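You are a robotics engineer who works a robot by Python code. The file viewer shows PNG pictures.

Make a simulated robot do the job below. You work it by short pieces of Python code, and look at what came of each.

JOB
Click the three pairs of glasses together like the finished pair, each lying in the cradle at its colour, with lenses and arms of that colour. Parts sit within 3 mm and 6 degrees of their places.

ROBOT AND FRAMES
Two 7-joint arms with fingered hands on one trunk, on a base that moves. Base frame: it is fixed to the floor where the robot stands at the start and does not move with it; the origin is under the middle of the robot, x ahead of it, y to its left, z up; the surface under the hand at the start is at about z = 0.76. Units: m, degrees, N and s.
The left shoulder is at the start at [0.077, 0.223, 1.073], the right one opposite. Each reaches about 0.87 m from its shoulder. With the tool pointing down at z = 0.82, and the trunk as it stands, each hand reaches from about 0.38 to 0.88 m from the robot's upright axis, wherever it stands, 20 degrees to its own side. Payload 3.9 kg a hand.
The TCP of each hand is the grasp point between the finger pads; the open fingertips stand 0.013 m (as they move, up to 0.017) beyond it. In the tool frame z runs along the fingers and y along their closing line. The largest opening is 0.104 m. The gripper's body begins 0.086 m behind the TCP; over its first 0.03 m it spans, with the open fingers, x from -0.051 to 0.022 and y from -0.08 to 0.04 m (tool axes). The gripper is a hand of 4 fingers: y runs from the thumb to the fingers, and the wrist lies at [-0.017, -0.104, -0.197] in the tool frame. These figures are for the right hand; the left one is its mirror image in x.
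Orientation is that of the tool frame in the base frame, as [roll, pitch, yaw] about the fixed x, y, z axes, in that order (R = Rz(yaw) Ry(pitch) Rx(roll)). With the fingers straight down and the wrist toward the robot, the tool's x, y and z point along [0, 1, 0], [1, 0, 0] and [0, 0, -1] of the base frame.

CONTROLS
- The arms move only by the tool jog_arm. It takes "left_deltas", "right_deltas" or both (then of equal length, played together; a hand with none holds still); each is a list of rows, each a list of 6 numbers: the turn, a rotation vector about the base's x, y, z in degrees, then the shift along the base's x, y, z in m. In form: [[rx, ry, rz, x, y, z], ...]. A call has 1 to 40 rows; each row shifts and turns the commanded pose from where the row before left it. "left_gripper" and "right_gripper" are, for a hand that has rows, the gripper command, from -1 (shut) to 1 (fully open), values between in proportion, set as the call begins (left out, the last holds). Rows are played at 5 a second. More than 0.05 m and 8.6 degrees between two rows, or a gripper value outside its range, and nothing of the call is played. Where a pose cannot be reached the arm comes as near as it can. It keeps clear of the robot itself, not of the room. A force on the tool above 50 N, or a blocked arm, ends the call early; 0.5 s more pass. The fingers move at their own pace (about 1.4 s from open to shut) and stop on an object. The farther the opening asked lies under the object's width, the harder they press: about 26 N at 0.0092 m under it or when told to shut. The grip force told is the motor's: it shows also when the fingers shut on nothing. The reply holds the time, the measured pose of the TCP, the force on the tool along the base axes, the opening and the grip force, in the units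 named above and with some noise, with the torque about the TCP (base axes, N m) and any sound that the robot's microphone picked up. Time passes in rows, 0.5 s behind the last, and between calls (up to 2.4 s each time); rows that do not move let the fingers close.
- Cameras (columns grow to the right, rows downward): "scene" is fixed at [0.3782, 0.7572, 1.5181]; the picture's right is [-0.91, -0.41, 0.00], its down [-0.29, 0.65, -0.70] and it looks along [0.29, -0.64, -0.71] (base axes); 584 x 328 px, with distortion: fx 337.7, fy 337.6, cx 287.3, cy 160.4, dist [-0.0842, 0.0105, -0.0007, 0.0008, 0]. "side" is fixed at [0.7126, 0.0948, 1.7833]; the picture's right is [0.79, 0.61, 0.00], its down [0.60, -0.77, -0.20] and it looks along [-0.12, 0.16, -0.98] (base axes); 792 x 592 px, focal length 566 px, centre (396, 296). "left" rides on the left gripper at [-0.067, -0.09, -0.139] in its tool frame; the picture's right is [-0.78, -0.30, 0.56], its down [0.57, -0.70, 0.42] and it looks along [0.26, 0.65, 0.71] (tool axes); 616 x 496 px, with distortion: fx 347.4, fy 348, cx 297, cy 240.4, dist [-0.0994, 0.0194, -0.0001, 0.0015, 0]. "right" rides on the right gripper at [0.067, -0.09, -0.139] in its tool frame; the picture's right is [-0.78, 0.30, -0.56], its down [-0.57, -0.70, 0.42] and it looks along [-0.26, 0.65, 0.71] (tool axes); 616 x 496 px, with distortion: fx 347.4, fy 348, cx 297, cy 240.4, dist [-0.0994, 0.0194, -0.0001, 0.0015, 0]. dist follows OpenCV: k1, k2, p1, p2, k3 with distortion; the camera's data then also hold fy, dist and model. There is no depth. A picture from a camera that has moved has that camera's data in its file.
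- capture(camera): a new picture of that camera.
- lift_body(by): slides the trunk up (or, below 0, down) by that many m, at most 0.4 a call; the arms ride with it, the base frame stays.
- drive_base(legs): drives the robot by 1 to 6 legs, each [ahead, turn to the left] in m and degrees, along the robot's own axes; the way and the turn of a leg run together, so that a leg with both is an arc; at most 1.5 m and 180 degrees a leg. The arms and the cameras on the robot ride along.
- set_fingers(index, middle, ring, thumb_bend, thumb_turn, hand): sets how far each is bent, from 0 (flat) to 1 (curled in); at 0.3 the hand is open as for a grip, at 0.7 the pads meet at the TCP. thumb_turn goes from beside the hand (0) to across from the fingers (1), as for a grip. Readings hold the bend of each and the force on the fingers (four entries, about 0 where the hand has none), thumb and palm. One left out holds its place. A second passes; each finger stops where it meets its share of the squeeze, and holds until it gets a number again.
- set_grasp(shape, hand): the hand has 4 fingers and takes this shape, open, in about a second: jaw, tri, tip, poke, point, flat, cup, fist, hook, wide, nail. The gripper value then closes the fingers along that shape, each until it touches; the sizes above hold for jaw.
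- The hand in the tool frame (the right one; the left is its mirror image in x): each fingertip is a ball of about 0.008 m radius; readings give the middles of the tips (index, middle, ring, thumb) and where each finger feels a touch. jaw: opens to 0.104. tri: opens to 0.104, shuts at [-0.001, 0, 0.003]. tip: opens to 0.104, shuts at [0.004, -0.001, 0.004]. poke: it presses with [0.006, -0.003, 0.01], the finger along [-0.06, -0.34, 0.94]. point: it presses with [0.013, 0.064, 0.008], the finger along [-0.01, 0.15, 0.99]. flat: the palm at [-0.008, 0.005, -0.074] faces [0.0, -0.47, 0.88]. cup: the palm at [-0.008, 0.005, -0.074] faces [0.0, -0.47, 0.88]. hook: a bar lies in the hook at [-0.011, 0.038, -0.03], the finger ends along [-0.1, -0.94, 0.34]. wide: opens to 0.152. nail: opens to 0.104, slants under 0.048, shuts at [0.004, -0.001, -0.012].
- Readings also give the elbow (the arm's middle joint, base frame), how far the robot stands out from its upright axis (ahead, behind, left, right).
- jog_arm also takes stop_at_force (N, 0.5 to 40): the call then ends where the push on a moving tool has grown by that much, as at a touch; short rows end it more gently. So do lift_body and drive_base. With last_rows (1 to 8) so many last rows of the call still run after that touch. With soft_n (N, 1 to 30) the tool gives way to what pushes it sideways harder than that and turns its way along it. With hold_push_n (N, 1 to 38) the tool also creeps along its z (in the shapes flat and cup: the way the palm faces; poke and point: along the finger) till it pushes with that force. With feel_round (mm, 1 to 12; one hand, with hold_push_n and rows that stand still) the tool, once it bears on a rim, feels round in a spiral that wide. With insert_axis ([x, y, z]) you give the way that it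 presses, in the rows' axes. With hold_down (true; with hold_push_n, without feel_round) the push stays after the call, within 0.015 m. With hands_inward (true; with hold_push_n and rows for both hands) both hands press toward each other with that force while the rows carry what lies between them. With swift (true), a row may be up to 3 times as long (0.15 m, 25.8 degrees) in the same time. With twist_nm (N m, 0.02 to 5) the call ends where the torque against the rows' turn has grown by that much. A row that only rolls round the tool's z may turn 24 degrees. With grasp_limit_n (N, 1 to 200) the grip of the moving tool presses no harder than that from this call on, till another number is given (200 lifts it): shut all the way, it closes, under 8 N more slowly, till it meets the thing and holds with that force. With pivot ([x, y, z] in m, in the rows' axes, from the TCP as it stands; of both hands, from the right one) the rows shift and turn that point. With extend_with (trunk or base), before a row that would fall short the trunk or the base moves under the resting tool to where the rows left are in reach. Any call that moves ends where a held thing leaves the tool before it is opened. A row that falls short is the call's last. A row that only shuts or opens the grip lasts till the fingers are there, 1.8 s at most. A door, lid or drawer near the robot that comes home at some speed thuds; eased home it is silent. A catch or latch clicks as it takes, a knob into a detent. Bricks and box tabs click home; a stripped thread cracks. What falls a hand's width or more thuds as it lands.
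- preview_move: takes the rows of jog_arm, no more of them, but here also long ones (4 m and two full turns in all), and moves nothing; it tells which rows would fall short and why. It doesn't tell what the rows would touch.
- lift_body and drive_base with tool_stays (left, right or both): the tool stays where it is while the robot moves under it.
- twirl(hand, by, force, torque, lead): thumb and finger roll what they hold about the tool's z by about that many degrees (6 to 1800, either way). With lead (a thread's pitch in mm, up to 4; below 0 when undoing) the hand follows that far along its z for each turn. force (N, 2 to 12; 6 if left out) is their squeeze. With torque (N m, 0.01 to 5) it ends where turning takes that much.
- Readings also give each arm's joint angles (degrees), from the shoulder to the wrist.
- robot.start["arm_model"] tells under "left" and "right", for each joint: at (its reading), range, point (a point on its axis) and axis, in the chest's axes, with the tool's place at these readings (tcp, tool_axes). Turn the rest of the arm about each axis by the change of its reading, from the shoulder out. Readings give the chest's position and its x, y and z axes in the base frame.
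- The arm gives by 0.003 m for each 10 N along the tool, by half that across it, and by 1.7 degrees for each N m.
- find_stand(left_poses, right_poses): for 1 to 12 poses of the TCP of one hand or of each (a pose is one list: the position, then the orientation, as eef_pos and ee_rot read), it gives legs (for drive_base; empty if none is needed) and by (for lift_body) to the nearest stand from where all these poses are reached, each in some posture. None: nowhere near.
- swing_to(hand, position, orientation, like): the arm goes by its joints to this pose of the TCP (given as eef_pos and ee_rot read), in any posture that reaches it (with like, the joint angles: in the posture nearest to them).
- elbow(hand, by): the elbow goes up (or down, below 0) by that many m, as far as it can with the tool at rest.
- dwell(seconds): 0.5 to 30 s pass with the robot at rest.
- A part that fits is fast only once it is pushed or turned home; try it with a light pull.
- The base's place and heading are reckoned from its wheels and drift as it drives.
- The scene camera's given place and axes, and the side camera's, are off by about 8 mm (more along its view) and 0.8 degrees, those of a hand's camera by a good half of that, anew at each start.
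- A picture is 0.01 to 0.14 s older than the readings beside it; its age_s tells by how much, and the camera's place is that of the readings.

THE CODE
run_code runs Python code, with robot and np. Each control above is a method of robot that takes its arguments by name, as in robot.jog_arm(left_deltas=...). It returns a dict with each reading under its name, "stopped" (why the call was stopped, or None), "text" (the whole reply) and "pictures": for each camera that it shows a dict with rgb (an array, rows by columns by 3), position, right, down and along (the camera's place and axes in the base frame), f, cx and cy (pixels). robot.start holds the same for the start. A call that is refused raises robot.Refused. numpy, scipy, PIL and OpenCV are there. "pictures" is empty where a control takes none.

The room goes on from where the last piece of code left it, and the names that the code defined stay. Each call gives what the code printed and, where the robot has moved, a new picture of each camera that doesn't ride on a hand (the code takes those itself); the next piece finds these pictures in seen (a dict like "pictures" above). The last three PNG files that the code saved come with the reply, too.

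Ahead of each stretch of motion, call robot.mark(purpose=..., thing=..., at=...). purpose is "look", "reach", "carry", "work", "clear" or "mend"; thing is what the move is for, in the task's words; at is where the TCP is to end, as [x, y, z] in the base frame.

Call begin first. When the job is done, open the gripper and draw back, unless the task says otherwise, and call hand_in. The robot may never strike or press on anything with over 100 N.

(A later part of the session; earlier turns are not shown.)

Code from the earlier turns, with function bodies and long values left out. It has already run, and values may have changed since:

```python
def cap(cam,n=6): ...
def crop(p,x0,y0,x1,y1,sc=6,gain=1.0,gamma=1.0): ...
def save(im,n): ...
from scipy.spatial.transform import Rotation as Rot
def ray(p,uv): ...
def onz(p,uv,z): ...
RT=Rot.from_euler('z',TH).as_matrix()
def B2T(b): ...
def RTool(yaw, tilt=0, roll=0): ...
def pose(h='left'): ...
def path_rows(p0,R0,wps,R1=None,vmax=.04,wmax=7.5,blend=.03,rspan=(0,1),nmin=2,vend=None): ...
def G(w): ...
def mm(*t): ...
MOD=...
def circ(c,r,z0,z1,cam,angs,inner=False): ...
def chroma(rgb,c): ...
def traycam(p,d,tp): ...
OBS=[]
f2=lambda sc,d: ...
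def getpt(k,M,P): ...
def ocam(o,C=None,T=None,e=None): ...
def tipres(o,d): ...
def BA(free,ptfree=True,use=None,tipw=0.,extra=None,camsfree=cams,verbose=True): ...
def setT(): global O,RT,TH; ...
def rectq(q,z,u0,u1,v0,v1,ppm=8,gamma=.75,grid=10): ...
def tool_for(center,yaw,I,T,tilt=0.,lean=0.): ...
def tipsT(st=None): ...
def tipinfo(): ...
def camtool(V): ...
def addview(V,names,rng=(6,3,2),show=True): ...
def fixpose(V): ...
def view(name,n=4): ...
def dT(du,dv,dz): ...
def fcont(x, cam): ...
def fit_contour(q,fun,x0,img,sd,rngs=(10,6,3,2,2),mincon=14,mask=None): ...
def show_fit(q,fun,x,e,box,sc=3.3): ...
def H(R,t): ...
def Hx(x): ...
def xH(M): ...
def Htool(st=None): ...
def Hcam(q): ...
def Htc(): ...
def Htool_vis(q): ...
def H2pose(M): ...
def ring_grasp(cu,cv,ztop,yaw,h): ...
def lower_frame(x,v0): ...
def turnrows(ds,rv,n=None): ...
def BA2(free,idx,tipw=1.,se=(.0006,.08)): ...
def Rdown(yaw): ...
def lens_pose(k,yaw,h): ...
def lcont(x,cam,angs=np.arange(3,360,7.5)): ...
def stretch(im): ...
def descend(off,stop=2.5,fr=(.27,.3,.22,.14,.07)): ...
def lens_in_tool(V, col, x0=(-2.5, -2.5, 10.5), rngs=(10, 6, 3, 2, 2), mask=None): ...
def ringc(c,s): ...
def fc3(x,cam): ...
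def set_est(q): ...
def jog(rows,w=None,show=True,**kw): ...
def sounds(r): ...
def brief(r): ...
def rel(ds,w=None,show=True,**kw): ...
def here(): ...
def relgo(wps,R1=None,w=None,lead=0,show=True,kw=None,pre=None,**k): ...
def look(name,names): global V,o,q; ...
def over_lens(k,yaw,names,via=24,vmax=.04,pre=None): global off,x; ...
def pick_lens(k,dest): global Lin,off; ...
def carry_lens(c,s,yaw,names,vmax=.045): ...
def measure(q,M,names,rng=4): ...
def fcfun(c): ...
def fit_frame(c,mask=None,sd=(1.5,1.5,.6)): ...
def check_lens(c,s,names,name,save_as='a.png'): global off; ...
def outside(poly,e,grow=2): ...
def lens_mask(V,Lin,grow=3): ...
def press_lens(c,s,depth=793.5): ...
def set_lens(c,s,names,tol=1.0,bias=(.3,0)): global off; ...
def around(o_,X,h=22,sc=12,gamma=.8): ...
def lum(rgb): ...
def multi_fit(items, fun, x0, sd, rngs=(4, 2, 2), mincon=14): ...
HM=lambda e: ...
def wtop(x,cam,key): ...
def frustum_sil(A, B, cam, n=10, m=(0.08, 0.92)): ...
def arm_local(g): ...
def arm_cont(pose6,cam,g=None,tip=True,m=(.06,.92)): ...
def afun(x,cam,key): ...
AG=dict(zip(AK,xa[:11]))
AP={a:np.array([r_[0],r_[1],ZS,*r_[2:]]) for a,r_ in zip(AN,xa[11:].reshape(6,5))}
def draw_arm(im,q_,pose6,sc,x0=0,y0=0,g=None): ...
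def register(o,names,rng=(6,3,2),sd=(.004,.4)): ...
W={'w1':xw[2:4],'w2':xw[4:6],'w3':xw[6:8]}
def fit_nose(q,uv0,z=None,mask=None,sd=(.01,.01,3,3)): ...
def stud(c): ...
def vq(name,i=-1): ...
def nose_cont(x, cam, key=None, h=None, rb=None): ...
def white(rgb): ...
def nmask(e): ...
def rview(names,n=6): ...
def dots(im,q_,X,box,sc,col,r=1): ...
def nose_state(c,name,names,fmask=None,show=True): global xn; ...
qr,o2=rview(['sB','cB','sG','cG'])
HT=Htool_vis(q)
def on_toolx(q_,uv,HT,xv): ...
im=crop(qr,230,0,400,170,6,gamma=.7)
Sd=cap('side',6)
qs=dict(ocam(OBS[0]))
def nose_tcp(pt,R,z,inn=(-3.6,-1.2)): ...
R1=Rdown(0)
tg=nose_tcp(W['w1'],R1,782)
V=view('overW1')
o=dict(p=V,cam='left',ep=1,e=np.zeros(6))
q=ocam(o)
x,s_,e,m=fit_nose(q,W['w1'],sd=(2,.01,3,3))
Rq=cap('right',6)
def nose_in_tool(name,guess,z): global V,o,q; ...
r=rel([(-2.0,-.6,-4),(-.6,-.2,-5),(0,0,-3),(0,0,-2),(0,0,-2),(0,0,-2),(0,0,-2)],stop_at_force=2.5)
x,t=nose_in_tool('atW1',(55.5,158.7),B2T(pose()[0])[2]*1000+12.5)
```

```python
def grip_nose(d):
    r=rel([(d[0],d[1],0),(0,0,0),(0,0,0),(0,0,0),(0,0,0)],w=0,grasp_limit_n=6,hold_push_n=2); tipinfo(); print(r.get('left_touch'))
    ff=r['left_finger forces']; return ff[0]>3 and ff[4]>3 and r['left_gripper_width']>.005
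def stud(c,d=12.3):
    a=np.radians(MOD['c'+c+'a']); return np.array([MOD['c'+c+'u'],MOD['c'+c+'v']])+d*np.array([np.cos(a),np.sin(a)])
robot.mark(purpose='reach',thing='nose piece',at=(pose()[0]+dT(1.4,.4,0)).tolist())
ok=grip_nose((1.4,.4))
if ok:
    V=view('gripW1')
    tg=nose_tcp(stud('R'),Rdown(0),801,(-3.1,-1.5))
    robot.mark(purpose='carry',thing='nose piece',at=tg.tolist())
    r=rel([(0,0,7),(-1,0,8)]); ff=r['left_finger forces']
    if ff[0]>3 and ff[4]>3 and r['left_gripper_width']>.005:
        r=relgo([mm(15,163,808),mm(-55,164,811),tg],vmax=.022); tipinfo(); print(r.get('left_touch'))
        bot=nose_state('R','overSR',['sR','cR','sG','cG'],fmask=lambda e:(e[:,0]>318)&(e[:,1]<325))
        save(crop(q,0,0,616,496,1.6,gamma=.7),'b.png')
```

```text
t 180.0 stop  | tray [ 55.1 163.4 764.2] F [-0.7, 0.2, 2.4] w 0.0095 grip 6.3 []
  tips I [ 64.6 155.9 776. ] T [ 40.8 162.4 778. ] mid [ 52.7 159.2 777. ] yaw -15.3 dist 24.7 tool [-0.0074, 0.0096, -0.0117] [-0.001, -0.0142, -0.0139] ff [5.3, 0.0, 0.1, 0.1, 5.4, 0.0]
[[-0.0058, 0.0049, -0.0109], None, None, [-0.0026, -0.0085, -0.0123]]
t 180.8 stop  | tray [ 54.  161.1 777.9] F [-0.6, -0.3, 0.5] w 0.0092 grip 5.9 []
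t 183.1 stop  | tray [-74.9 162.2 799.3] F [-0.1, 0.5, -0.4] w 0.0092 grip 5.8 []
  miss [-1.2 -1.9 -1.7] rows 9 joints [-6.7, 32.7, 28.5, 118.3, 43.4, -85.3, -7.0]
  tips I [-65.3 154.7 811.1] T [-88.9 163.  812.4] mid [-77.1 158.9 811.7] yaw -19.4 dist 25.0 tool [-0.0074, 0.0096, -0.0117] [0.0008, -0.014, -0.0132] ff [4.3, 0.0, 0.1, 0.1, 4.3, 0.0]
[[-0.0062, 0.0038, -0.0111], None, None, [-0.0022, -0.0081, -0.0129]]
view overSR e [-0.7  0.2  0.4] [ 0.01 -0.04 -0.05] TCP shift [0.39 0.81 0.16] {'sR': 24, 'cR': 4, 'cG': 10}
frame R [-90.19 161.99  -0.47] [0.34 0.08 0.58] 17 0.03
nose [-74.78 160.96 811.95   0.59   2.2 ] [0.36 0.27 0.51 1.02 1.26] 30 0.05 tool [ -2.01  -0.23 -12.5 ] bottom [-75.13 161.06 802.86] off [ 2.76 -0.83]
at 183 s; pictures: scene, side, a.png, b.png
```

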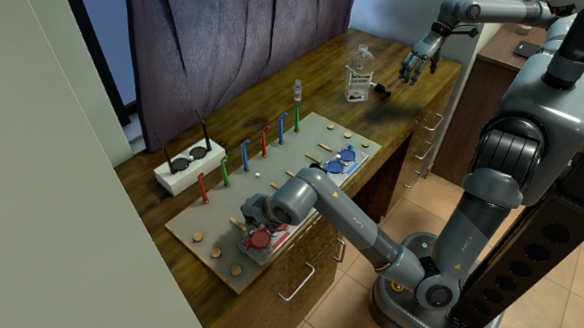

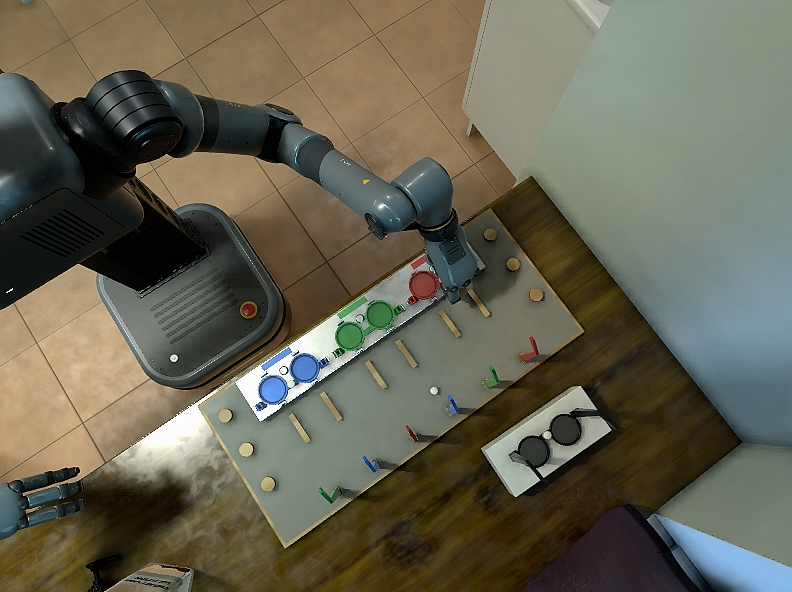

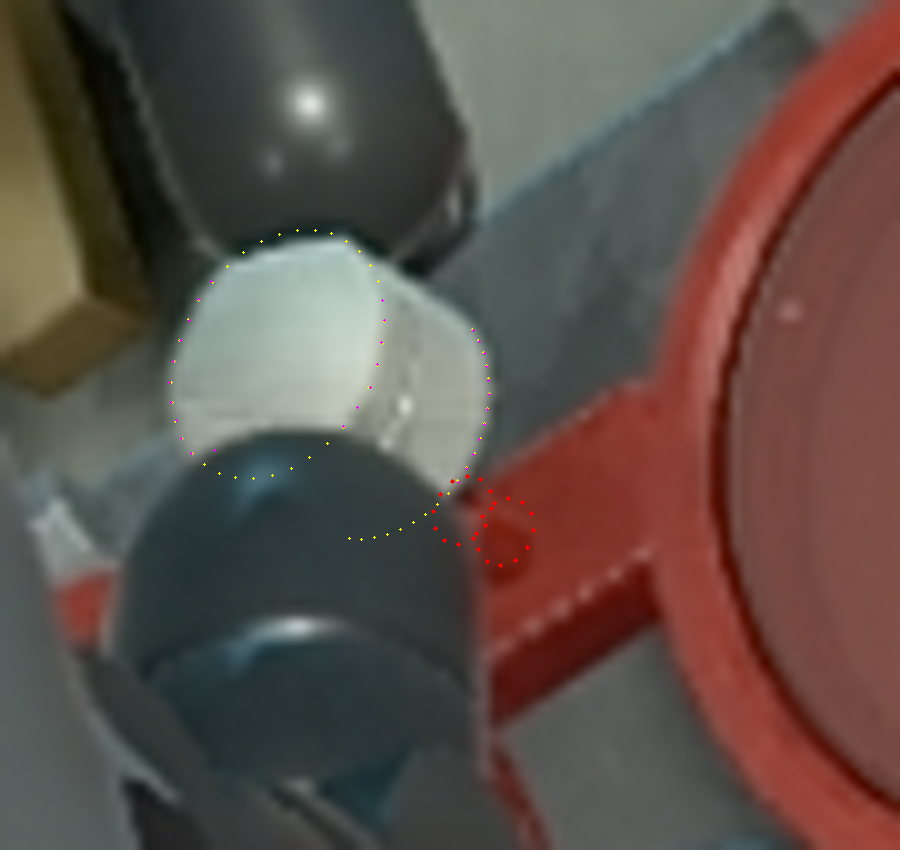

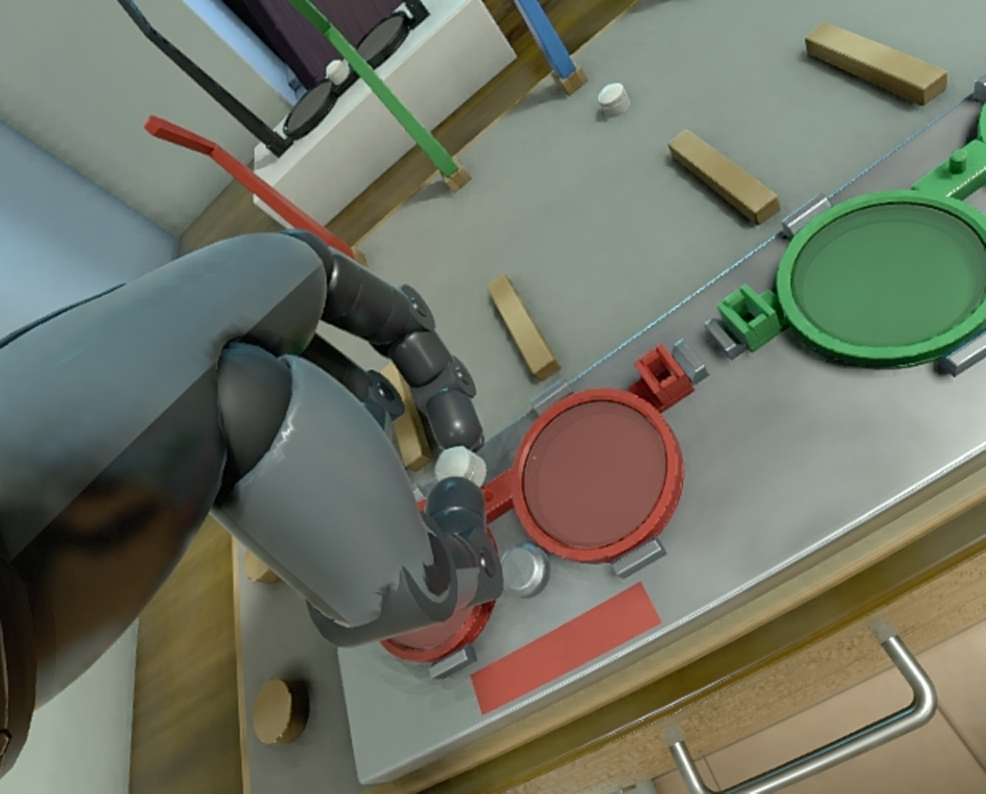

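```python
qL=q
Sd=cap('side',12); qs=dict(ocam(OBS[0])); qs['rgb']=Sd['rgb']
xB,s_,e,m=fit_contour(qs,fcfun('B'),[MOD['cBu'],MOD['cBv'],MOD['cBa']],chroma(qs['rgb'],'B'),(2,2,2),rngs=(2,2,2)); print('side frame',xB,s_,len(e),m)
im=rectq(qs,801,-110,-50,-200,-125,12,grid=5)
save(im,'a.png')
# green stud in the hand picture
box=np.array([565,75,616,130]); im=crop(qL,*box,16,gamma=.8)
xG,s_,e,m=fit_contour(qL,fcfun('G'),[MOD['cGu'],MOD['cGv'],MOD['cGa']],chroma(qL['rgb'],'G'),(2,2,2),rngs=(4,2,2)); print('G',xG,s_,len(e),m)
a=np.radians(xG[2]); sg=xG[:2]+11.7*np.array([np.cos(a),np.sin(a)])
for z_ in (791.9,795.9): dots(im,qL,circ(sg,1.8,z_,z_,qL['position'],np.arange(0,360,30))[0],box,16,(255,0,0),2)
save(im,'b.png')
qr,o2=rview(['sB','cB','sG','cG'])
box=np.array([275,85,320,125]); im=crop(qr,*box,20,gamma=.8)
xBr,s_,e,m=fit_contour(qr,fcfun('B'),[MOD['cBu'],MOD['cBv'],MOD['cBa']],chroma(qr['rgb'],'B'),(2,2,1),rngs=(2,2,2)); print('right frame',xBr,s_,len(e),m)
a=np.radians(xBr[2]); sb=xBr[:2]+11.7*np.array([np.cos(a),np.sin(a)])
dots(im,qr,nose_cont([*sb,801,0,0],qr['position'])[0],box,20,(255,0,255),2); dots(im,qr,fcfun('B')(xBr,qr['position'])[0],box,20,(255,255,0),2)
save(im,'c.png')
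```

```text
side frame [ -87.2145 -162.9073    0.2816] [0.1455 0.1647 0.251 ] 54 0.18777587033568588
G [-89.498    0.216    0.7769] [0.999  0.1056 1.7336] 13 0.04572446638419256
right frame [ -87.6185 -162.4233   -0.1227] [0.1548 0.2307 0.2582] 47 0.1296431550768641
at 183 s; pictures: a.png, b.png, c.png
```

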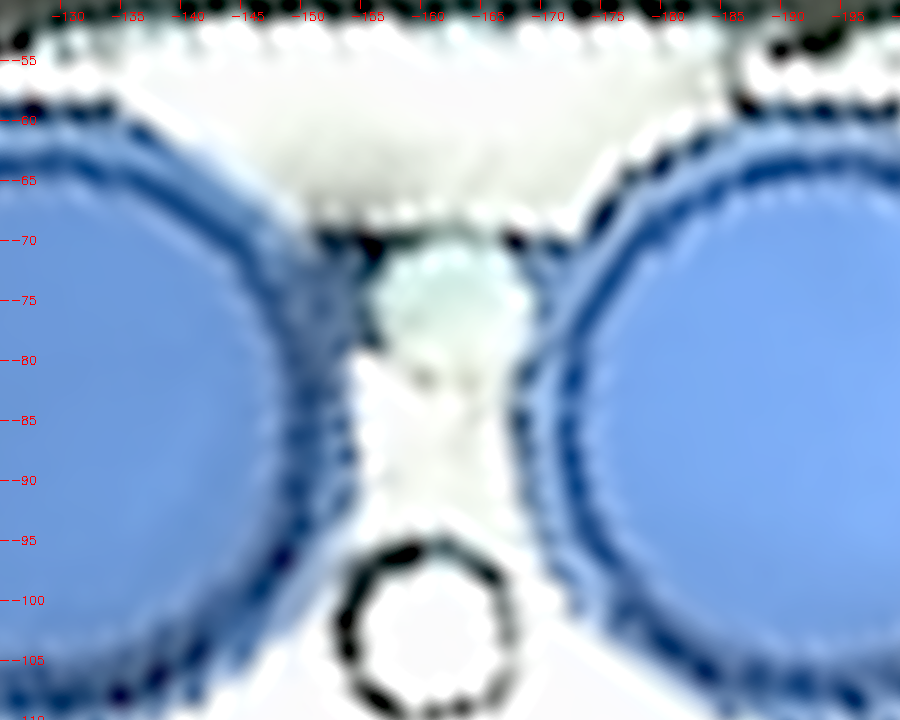

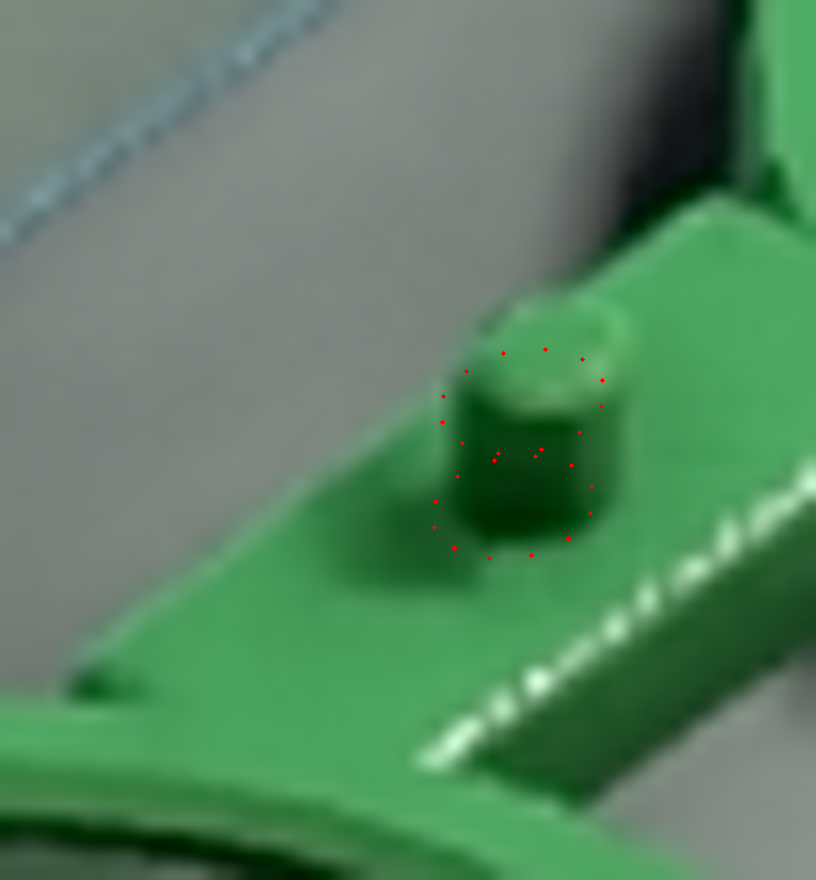

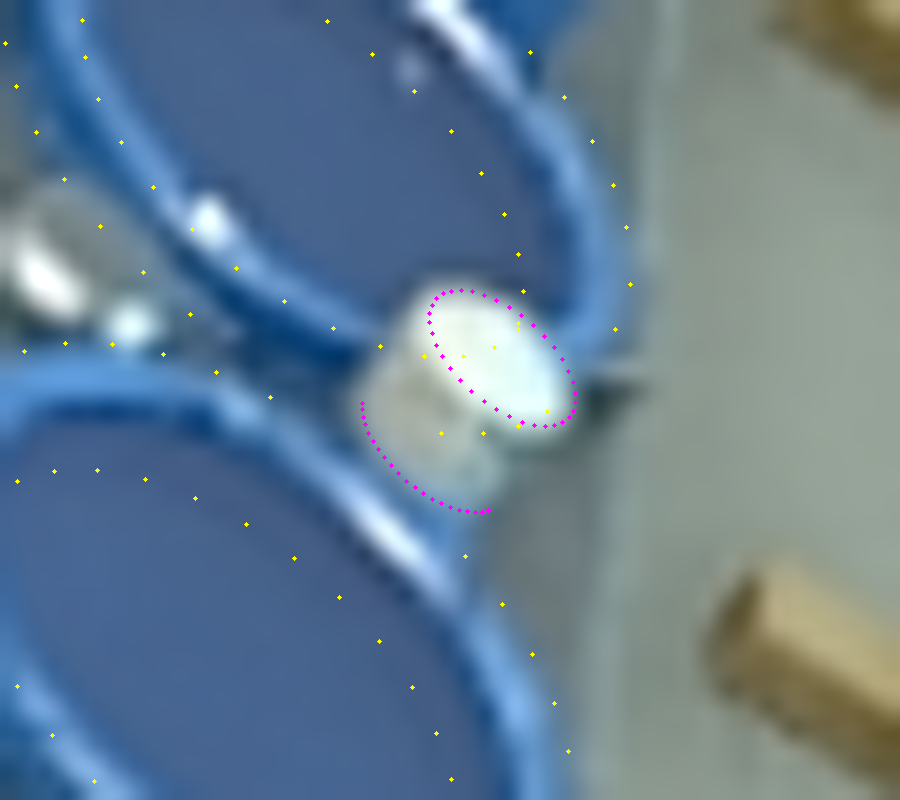

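```python
MOD['cBu'],MOD['cBv'],MOD['cBa']=-87.4,-162.65,0.1
def stud(c,d=11.6):
    a=np.radians(MOD['c'+c+'a']); return np.array([MOD['c'+c+'u'],MOD['c'+c+'v']])+d*np.array([np.cos(a),np.sin(a)])
q=qL
d_=onz(q,[(305.0,312.7)],791.9)[0]-onz(q,[(304.7,311.0)],791.9)[0]; print(d_)
fm=lambda e:((e[:,0]>318)&(e[:,1]<325))|((e[:,1]>392)&(e[:,0]<300))
x,e=fit_frame('R',mask=fm,sd=(1.5,1.5,1.5)); print(stud('R'))
save(show_fit(q,fcfun('R'),x,e,np.array([220,220,450,430]),4),'b.png')
off=bot[:2]-stud('R'); print(off)
robot.mark(purpose='carry',thing='nose piece',at=(pose()[0]+dT(-off[0],-off[1],-10)).tolist())
r=rel([(-off[0]*.65,-off[1]*.65,-2),(-off[0]*.35,-off[1]*.35,-2)])
NIN=np.array([-2.0,-.2,-12.5])
bot=nose_state('R','overSR2',['sR','cR','sG','cG'],fmask=fm)
```

```text
[-0.9508  0.1831  0.    ]
frame R [-90.32 161.99  -0.26] [0.07 0.08 0.12] 24 0.06
[-78.7198 161.934 ]
[ 3.5896 -0.8774]
t 183.8 stop  | tray [-76.5 162.9 795. ] F [0.4, 0.3, -1.2] w 0.0091 grip 6.1 []
view overSR2 e [-1.5  0.4  0.1] [ 0.04 -0.01 -0.04] TCP shift [0.32 1.37 0.57] {'sR': 24, 'cR': 27, 'cG': 10}
frame R [-90.27 162.02  -0.32] [0.07 0.07 0.13] 23 0.08
nose [-76.74 161.54 808.36   2.68   3.53] [0.37 0.27 0.52 1.01 1.31] 30 0.05 tool [ -2.73  -0.45 -12.79] bottom [-77.3  161.97 799.28] off [1.37 0.01]
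at 184 s; pictures: scene, side, b.png, a.png
```

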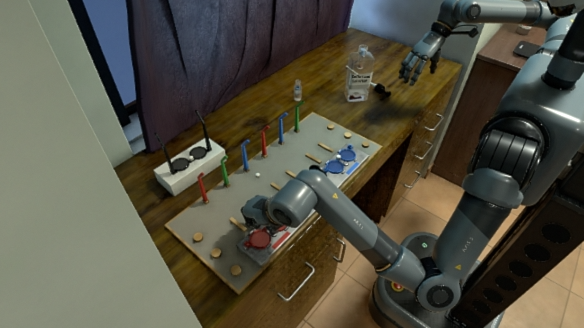

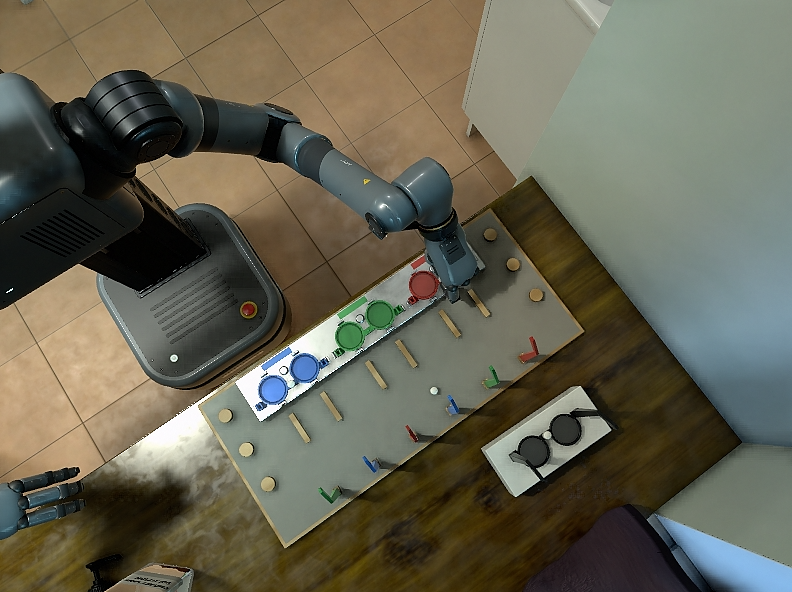

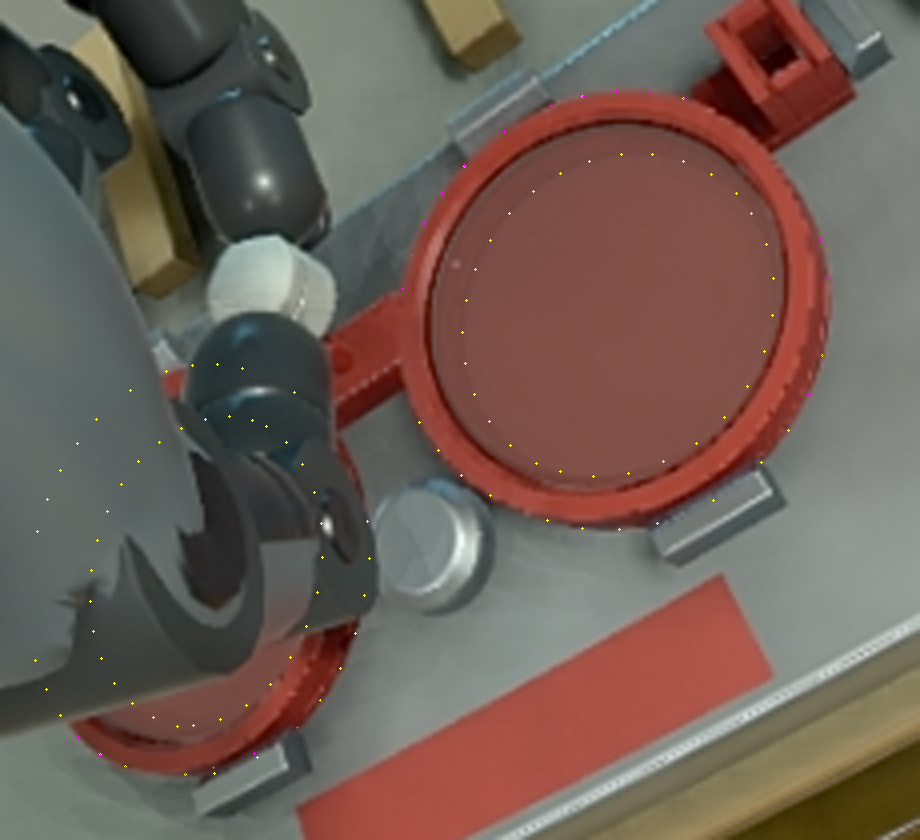

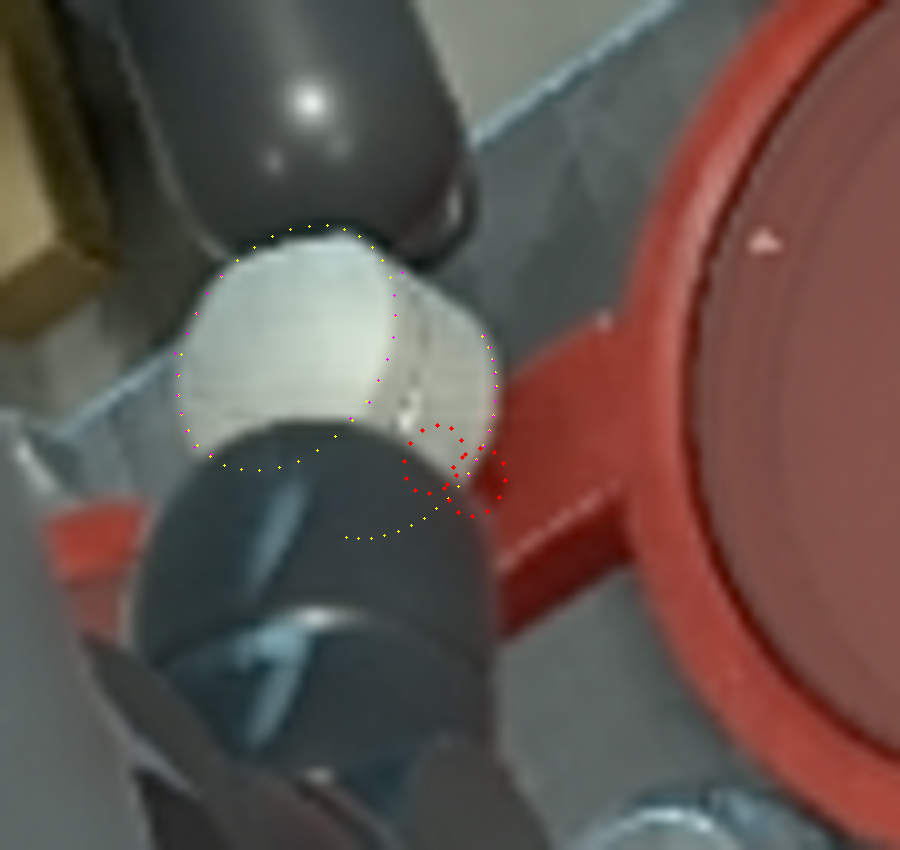

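```python
robot.mark(purpose='carry',thing='nose piece',at=(pose()[0]+dT(-1.4,0,-7.5)).tolist())
r=rel([(-1.4,0,-.8),(0,0,-1.5),(0,0,-1.5),(0,0,-1.5),(0,0,-1.5),(0,0,-1.5),(0,0,-1.5),(0,0,-1.5)],stop_at_force=3.5)
tipinfo(); print(r.get('left_touch'))
bot=nose_state('R','onSR',['sR','cR','sG','cG'],fmask=fm)
```

```text
t 186.4 stop stopped in row 8 (left hand): the force on the tool changed by as much | tray [-77.4 164.3 787.7] F [0.0, 0.0, 1.6] w 0.009 grip 6.5 ['heard: snap']
  tips I [-67.9 156.9 799.5] T [-92.4 162.9 801.1] mid [-80.1 159.9 800.3] yaw -13.8 dist 25.3 tool [-0.0074, 0.0096, -0.0117] [-0.0015, -0.0149, -0.0135] ff [5.5, 0.0, 0.0, 0.1, 5.5, 0.1]
[[-0.0055, 0.0045, -0.0098], None, None, [-0.0014, -0.0079, -0.0132]]
view onSR e [0.3 0.8 0.8] [ 0.07 -0.09 -0.  ] TCP shift [ 0.11  0.5  -0.86] {'sR': 24, 'cR': 24, 'cG': 10}
frame R [-90.32 161.9   -0.27] [0.09 0.08 0.15] 20 0.12
nose [-77.89 162.41 799.99   2.     1.47] [0.37 0.27 0.51 1.03 1.42] 31 0.1 tool [ -2.42  -0.5  -13.14] bottom [-78.12 162.73 790.9 ] off [0.6  0.88]
at 186 s; pictures: scene, side, a.png
```

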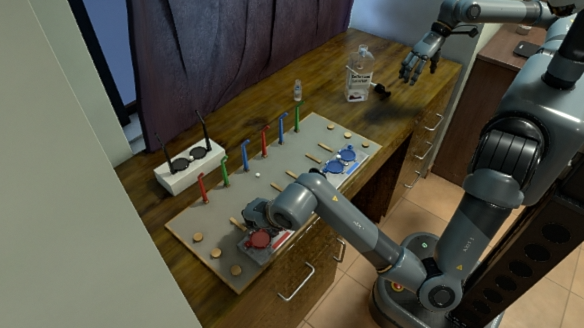

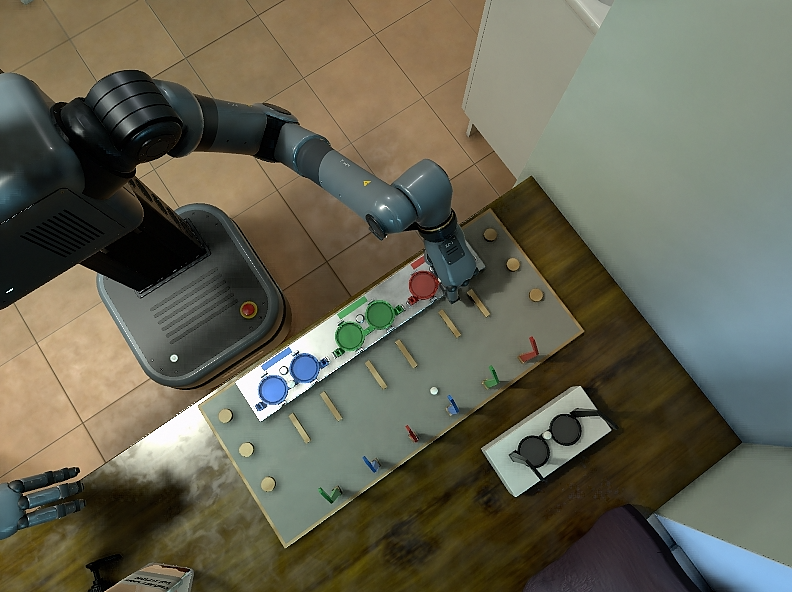

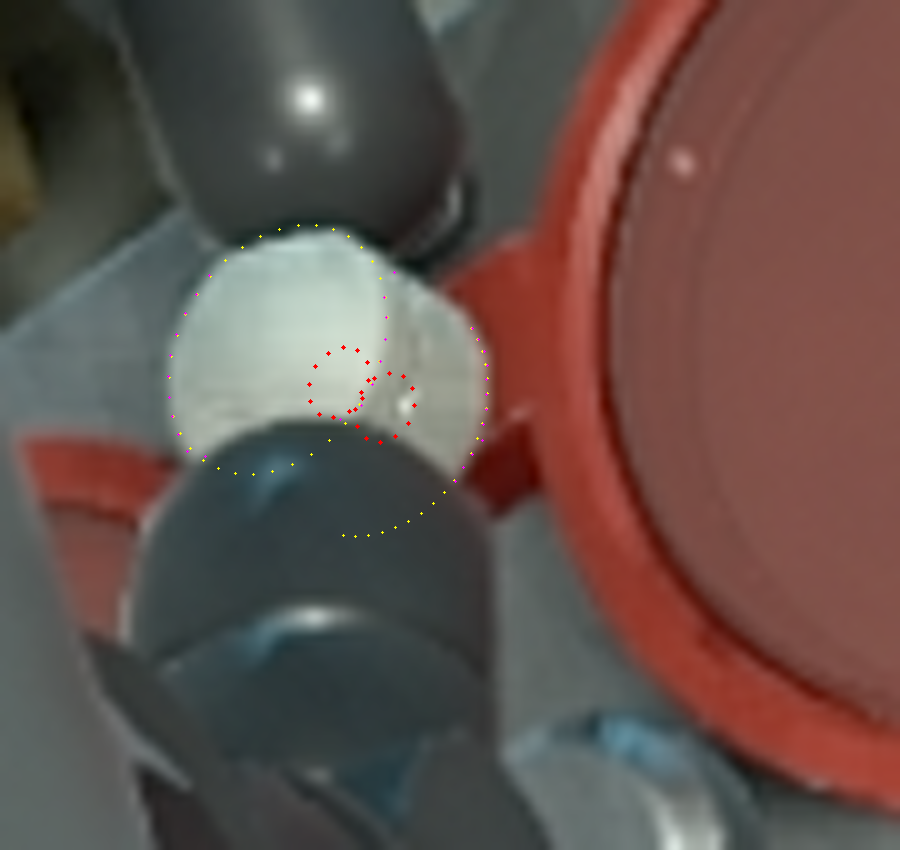

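```python
R2=RTool(-20,10)@Rot.from_euler('x',-0.4,degrees=True).as_matrix()
def armpts(n,pose6=None):
    M=Hx(AP[n] if pose6 is None else pose6); A,B,C_,D=[p@M[:3,:3].T+M[:3,3] for p in arm_local(AG)]
    t=np.linspace(0,1,25)[:,None,None]; return np.vstack([(A+t*(B-A)).reshape(-1,3),(C_+t*(D-C_)).reshape(-1,3)])
BACK=[]
for x_ in (-22,-12,0,12,25,38,48):
    for y_,z_ in ((36,-68),(41,-78),(39,-88),(30,-103),(20,-115),(5,-132),(-8,-145)): BACK.append((x_,y_,z_))
for x_ in (-20,-12,-4):
    for y_,z_ in ((54,-40),(50,-55),(45,-68),(40,-20)): BACK.append((x_,y_,z_))
BACK=np.array(BACK,float)
for z_ in (765,783):
    tg=nose_tcp((75.2,35.5),R2,z_); Pw=BACK@(RT.T@R2).T+B2T(tg)*1000
    d=np.linalg.norm(Pw[:,None]-armpts('B3')[None],axis=2); i,j=np.unravel_index(d.argmin(),d.shape); print(np.round(B2T(tg)*1000,1),d.min(),BACK[i],np.round(Pw[i]))
p,R=here(); tg=nose_tcp((73.5,35.5),R2,783)
wps=[mm(-60,140,818),mm(15,44,812),tg]
rows=[[0]*6,[0,0,0,0,0,.007]]+path_rows(p+[0,0,.007],R,wps,R2,vmax=.03,rspan=(0,.7))
print(robot.preview_move(left_deltas=rows)['text'][:400])
```

```text
[ 79.8  38.4 765.6] 5.88904112949272 [ 25.  41. -78.] [112.  48. 851.]
[ 79.8  38.4 783.6] 6.172472783653187 [  12.   30. -103.] [ 93.  40. 891.]
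every row is in reach
left fingertips at the last pose, as now bent (base frame): [[0.751, 0.156, 0.796], [0.745, 0.181, 0.839], [0.753, 0.198, 0.847], [0.736, 0.176, 0.794]]
at 186 s; pictures: scene, side
```

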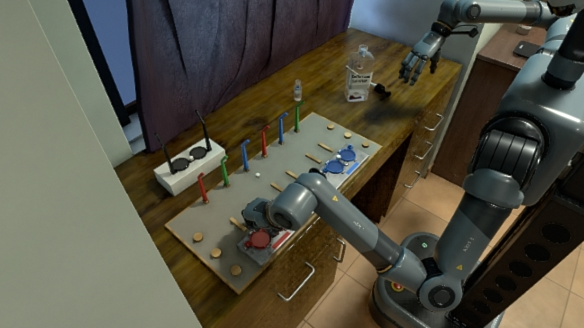

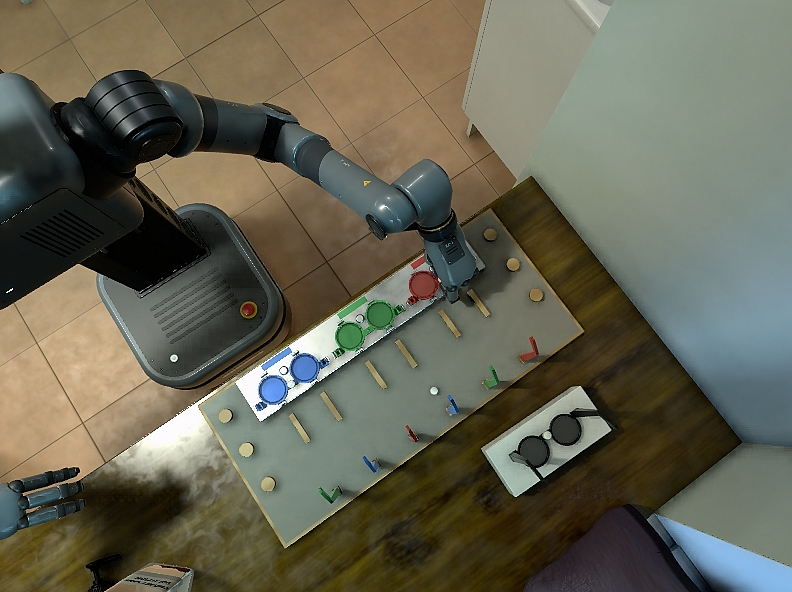

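```python
R2=RTool(-20,12)@Rot.from_euler('x',-0.4,degrees=True).as_matrix()
tg=nose_tcp((71,35.5),R2,785)
robot.mark(purpose='reach',thing='nose piece',at=tg.tolist())
r=relgo([mm(-66,150,820),mm(12,44,814),tg],R2,w=.025,lead=1,pre=[(0,0,3),(0,0,9)],vmax=.028,rspan=(0,.7))
tipinfo()
x,t=nose_in_tool('overW2',(75.2,35.5),778)
Sd=cap('side',6); qs=dict(ocam(OBS[0])); qs['rgb']=Sd['rgb']
save(rectq(qs,860,-20,140,-40,130,5),'b.png')
Rq=cap('right',6); save(crop(Rq,320,0,470,150,6,gamma=.7),'c.png')
```

```text
t 190.4 stop  | tray [ 75.2  39.2 786.9] F [-0.4, 0.1, -0.1] w 0.0266 grip 0.2 []
  miss [-0.8  0.8  1.1] rows 14 joints [9.6, 30.4, 8.8, 105.6, 41.4, -69.0, -16.7]
  tips I [ 86.9  23.8 801.3] T [ 52.7  46.3 795.8] mid [ 69.8  35.  798.6] yaw -33.3 dist 41.3 tool [-0.0096, 0.0189, -0.0116] [-0.0002, -0.0213, -0.0135] ff [0.0, 0.1, 0.0, 0.0, 0.0, 0.0]
overW2 [779.46   6.39  73.92  36.  ] [0.83 0.01 0.94 0.2 ] 24 0.09 tool [-4.03 -1.57  6.98]
at 190 s; pictures: scene, side, a.png, b.png, c.png
```

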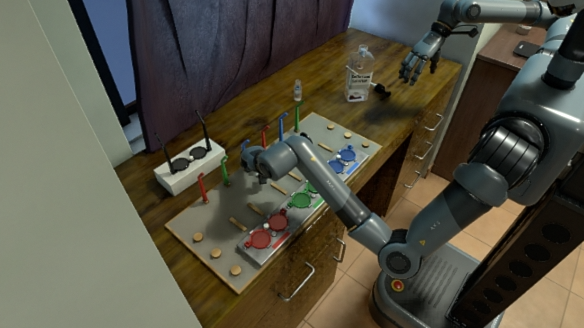

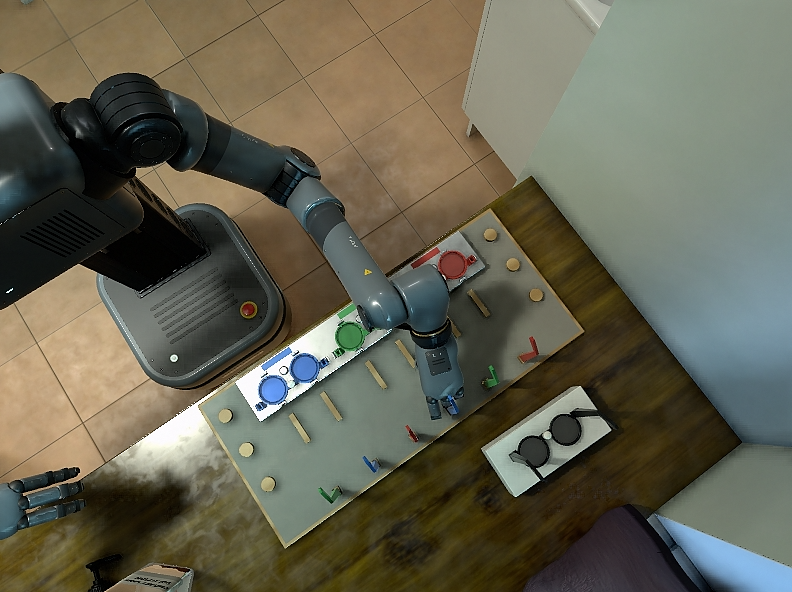

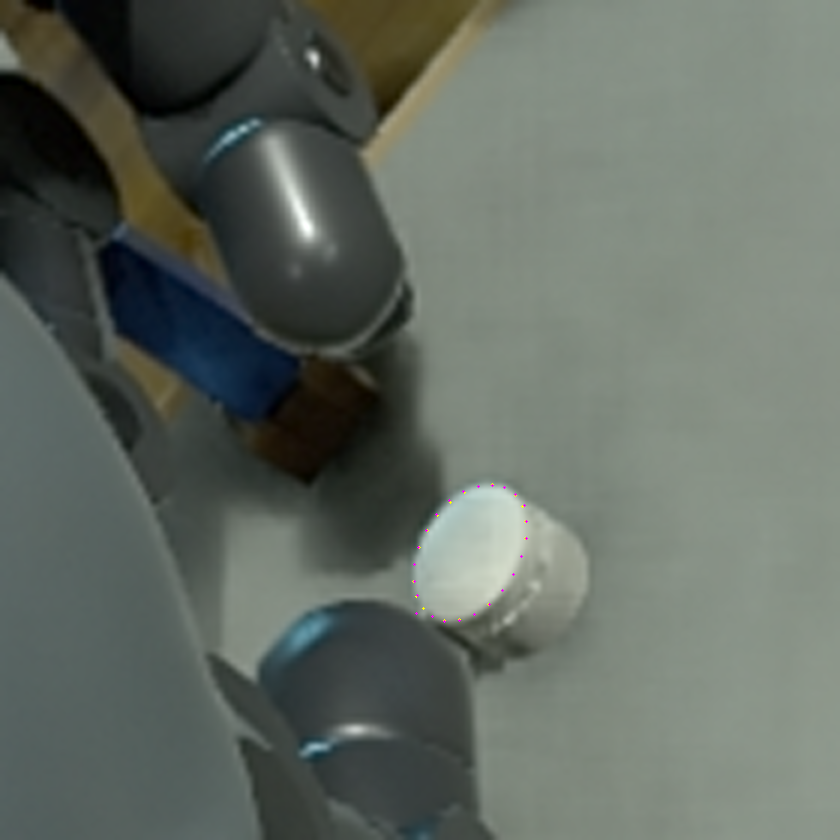

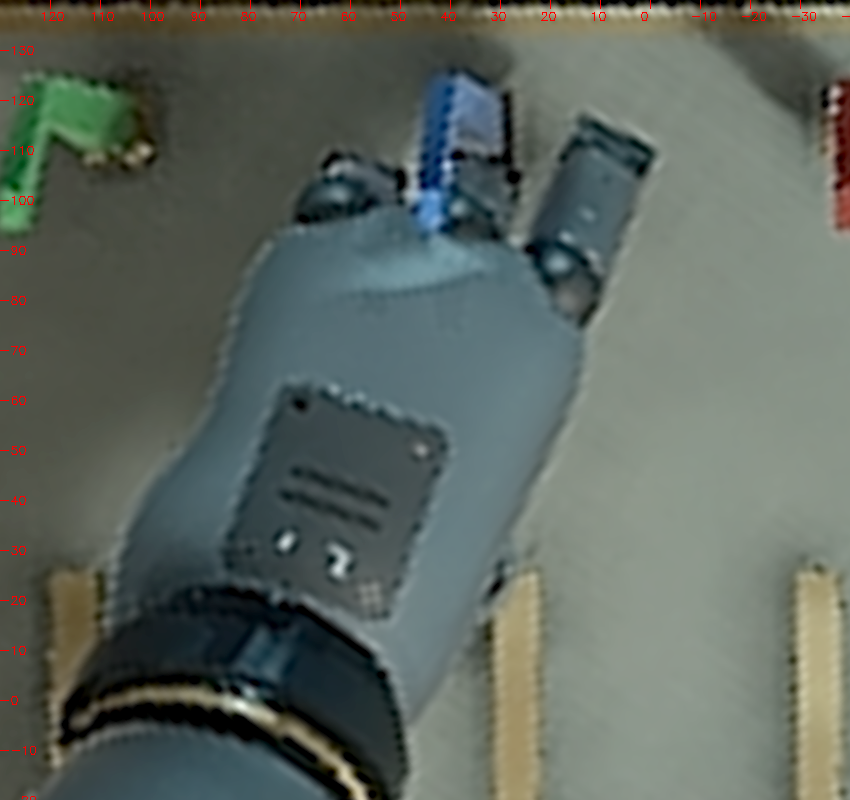

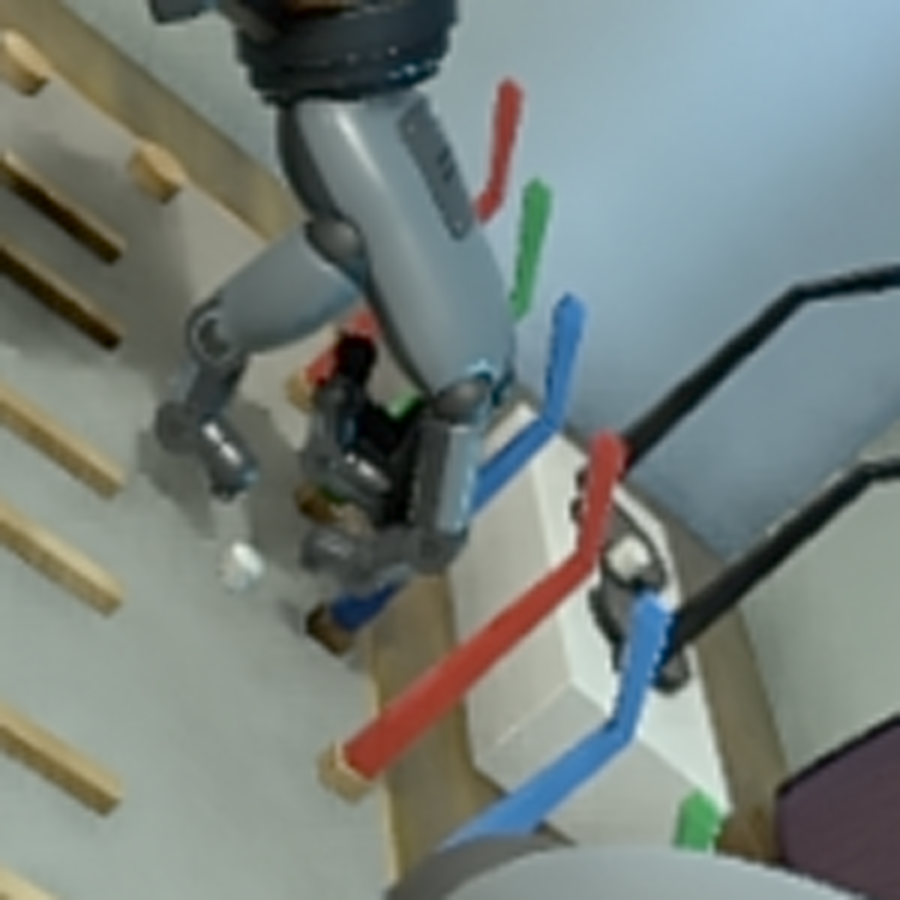

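```python
HT=Htool(); pc=(HT@[-3.0,-1.2,-12.5,1])[:3]; pw=np.array([74.6,36.0]); print(pc)
off=pw-3.0*np.array([.82,-.57])-pc[:2]; print(off)
robot.mark(purpose='reach',thing='nose piece',at=(pose()[0]+dT(*off,-19)).tolist())
r=rel([(off[0]*.6,off[1]*.6,-5),(off[0]*.4,off[1]*.4,-6),(0,0,-4),(0,0,-3),(0,0,-2),(0,0,-2),(0,0,-2),(0,0,-2)],stop_at_force=2.5)
tipinfo(); print(r.get('left_touch'))
x,t=nose_in_tool('atW2',pw,778)
Sd=cap('side',6); qs=dict(ocam(OBS[0])); qs['rgb']=Sd['rgb']
save(rectq(qs,815,50,140,-10,90,9),'b.png')
```

```text
[ 70.4298  36.7944 798.6447]
[1.7102 0.9156]
t 192.2 stop stopped in row 6 (left hand): the force on the tool changed by as much | tray [ 74.8  39.5 769.9] F [0.7, 0.2, 2.3] w 0.0249 grip 0.1 []
  tips I [ 86.5  24.1 784.3] T [ 53.1  46.7 778.8] mid [ 69.8  35.4 781.5] yaw -34.0 dist 40.7 tool [-0.0096, 0.0189, -0.0116] [0.0002, -0.0206, -0.0133] ff [0.0, 0.0, 0.0, 0.1, 2.5, 0.1]
[None, None, None, [-0.0046, -0.023, -0.0046]]
atW2 [779.35   6.39  73.66  35.82] [0.73 0.01 0.97 0.21] 24 0.1 tool [-3.16  2.11 -9.48]
at 192 s; pictures: scene, side, a.png, b.png
```

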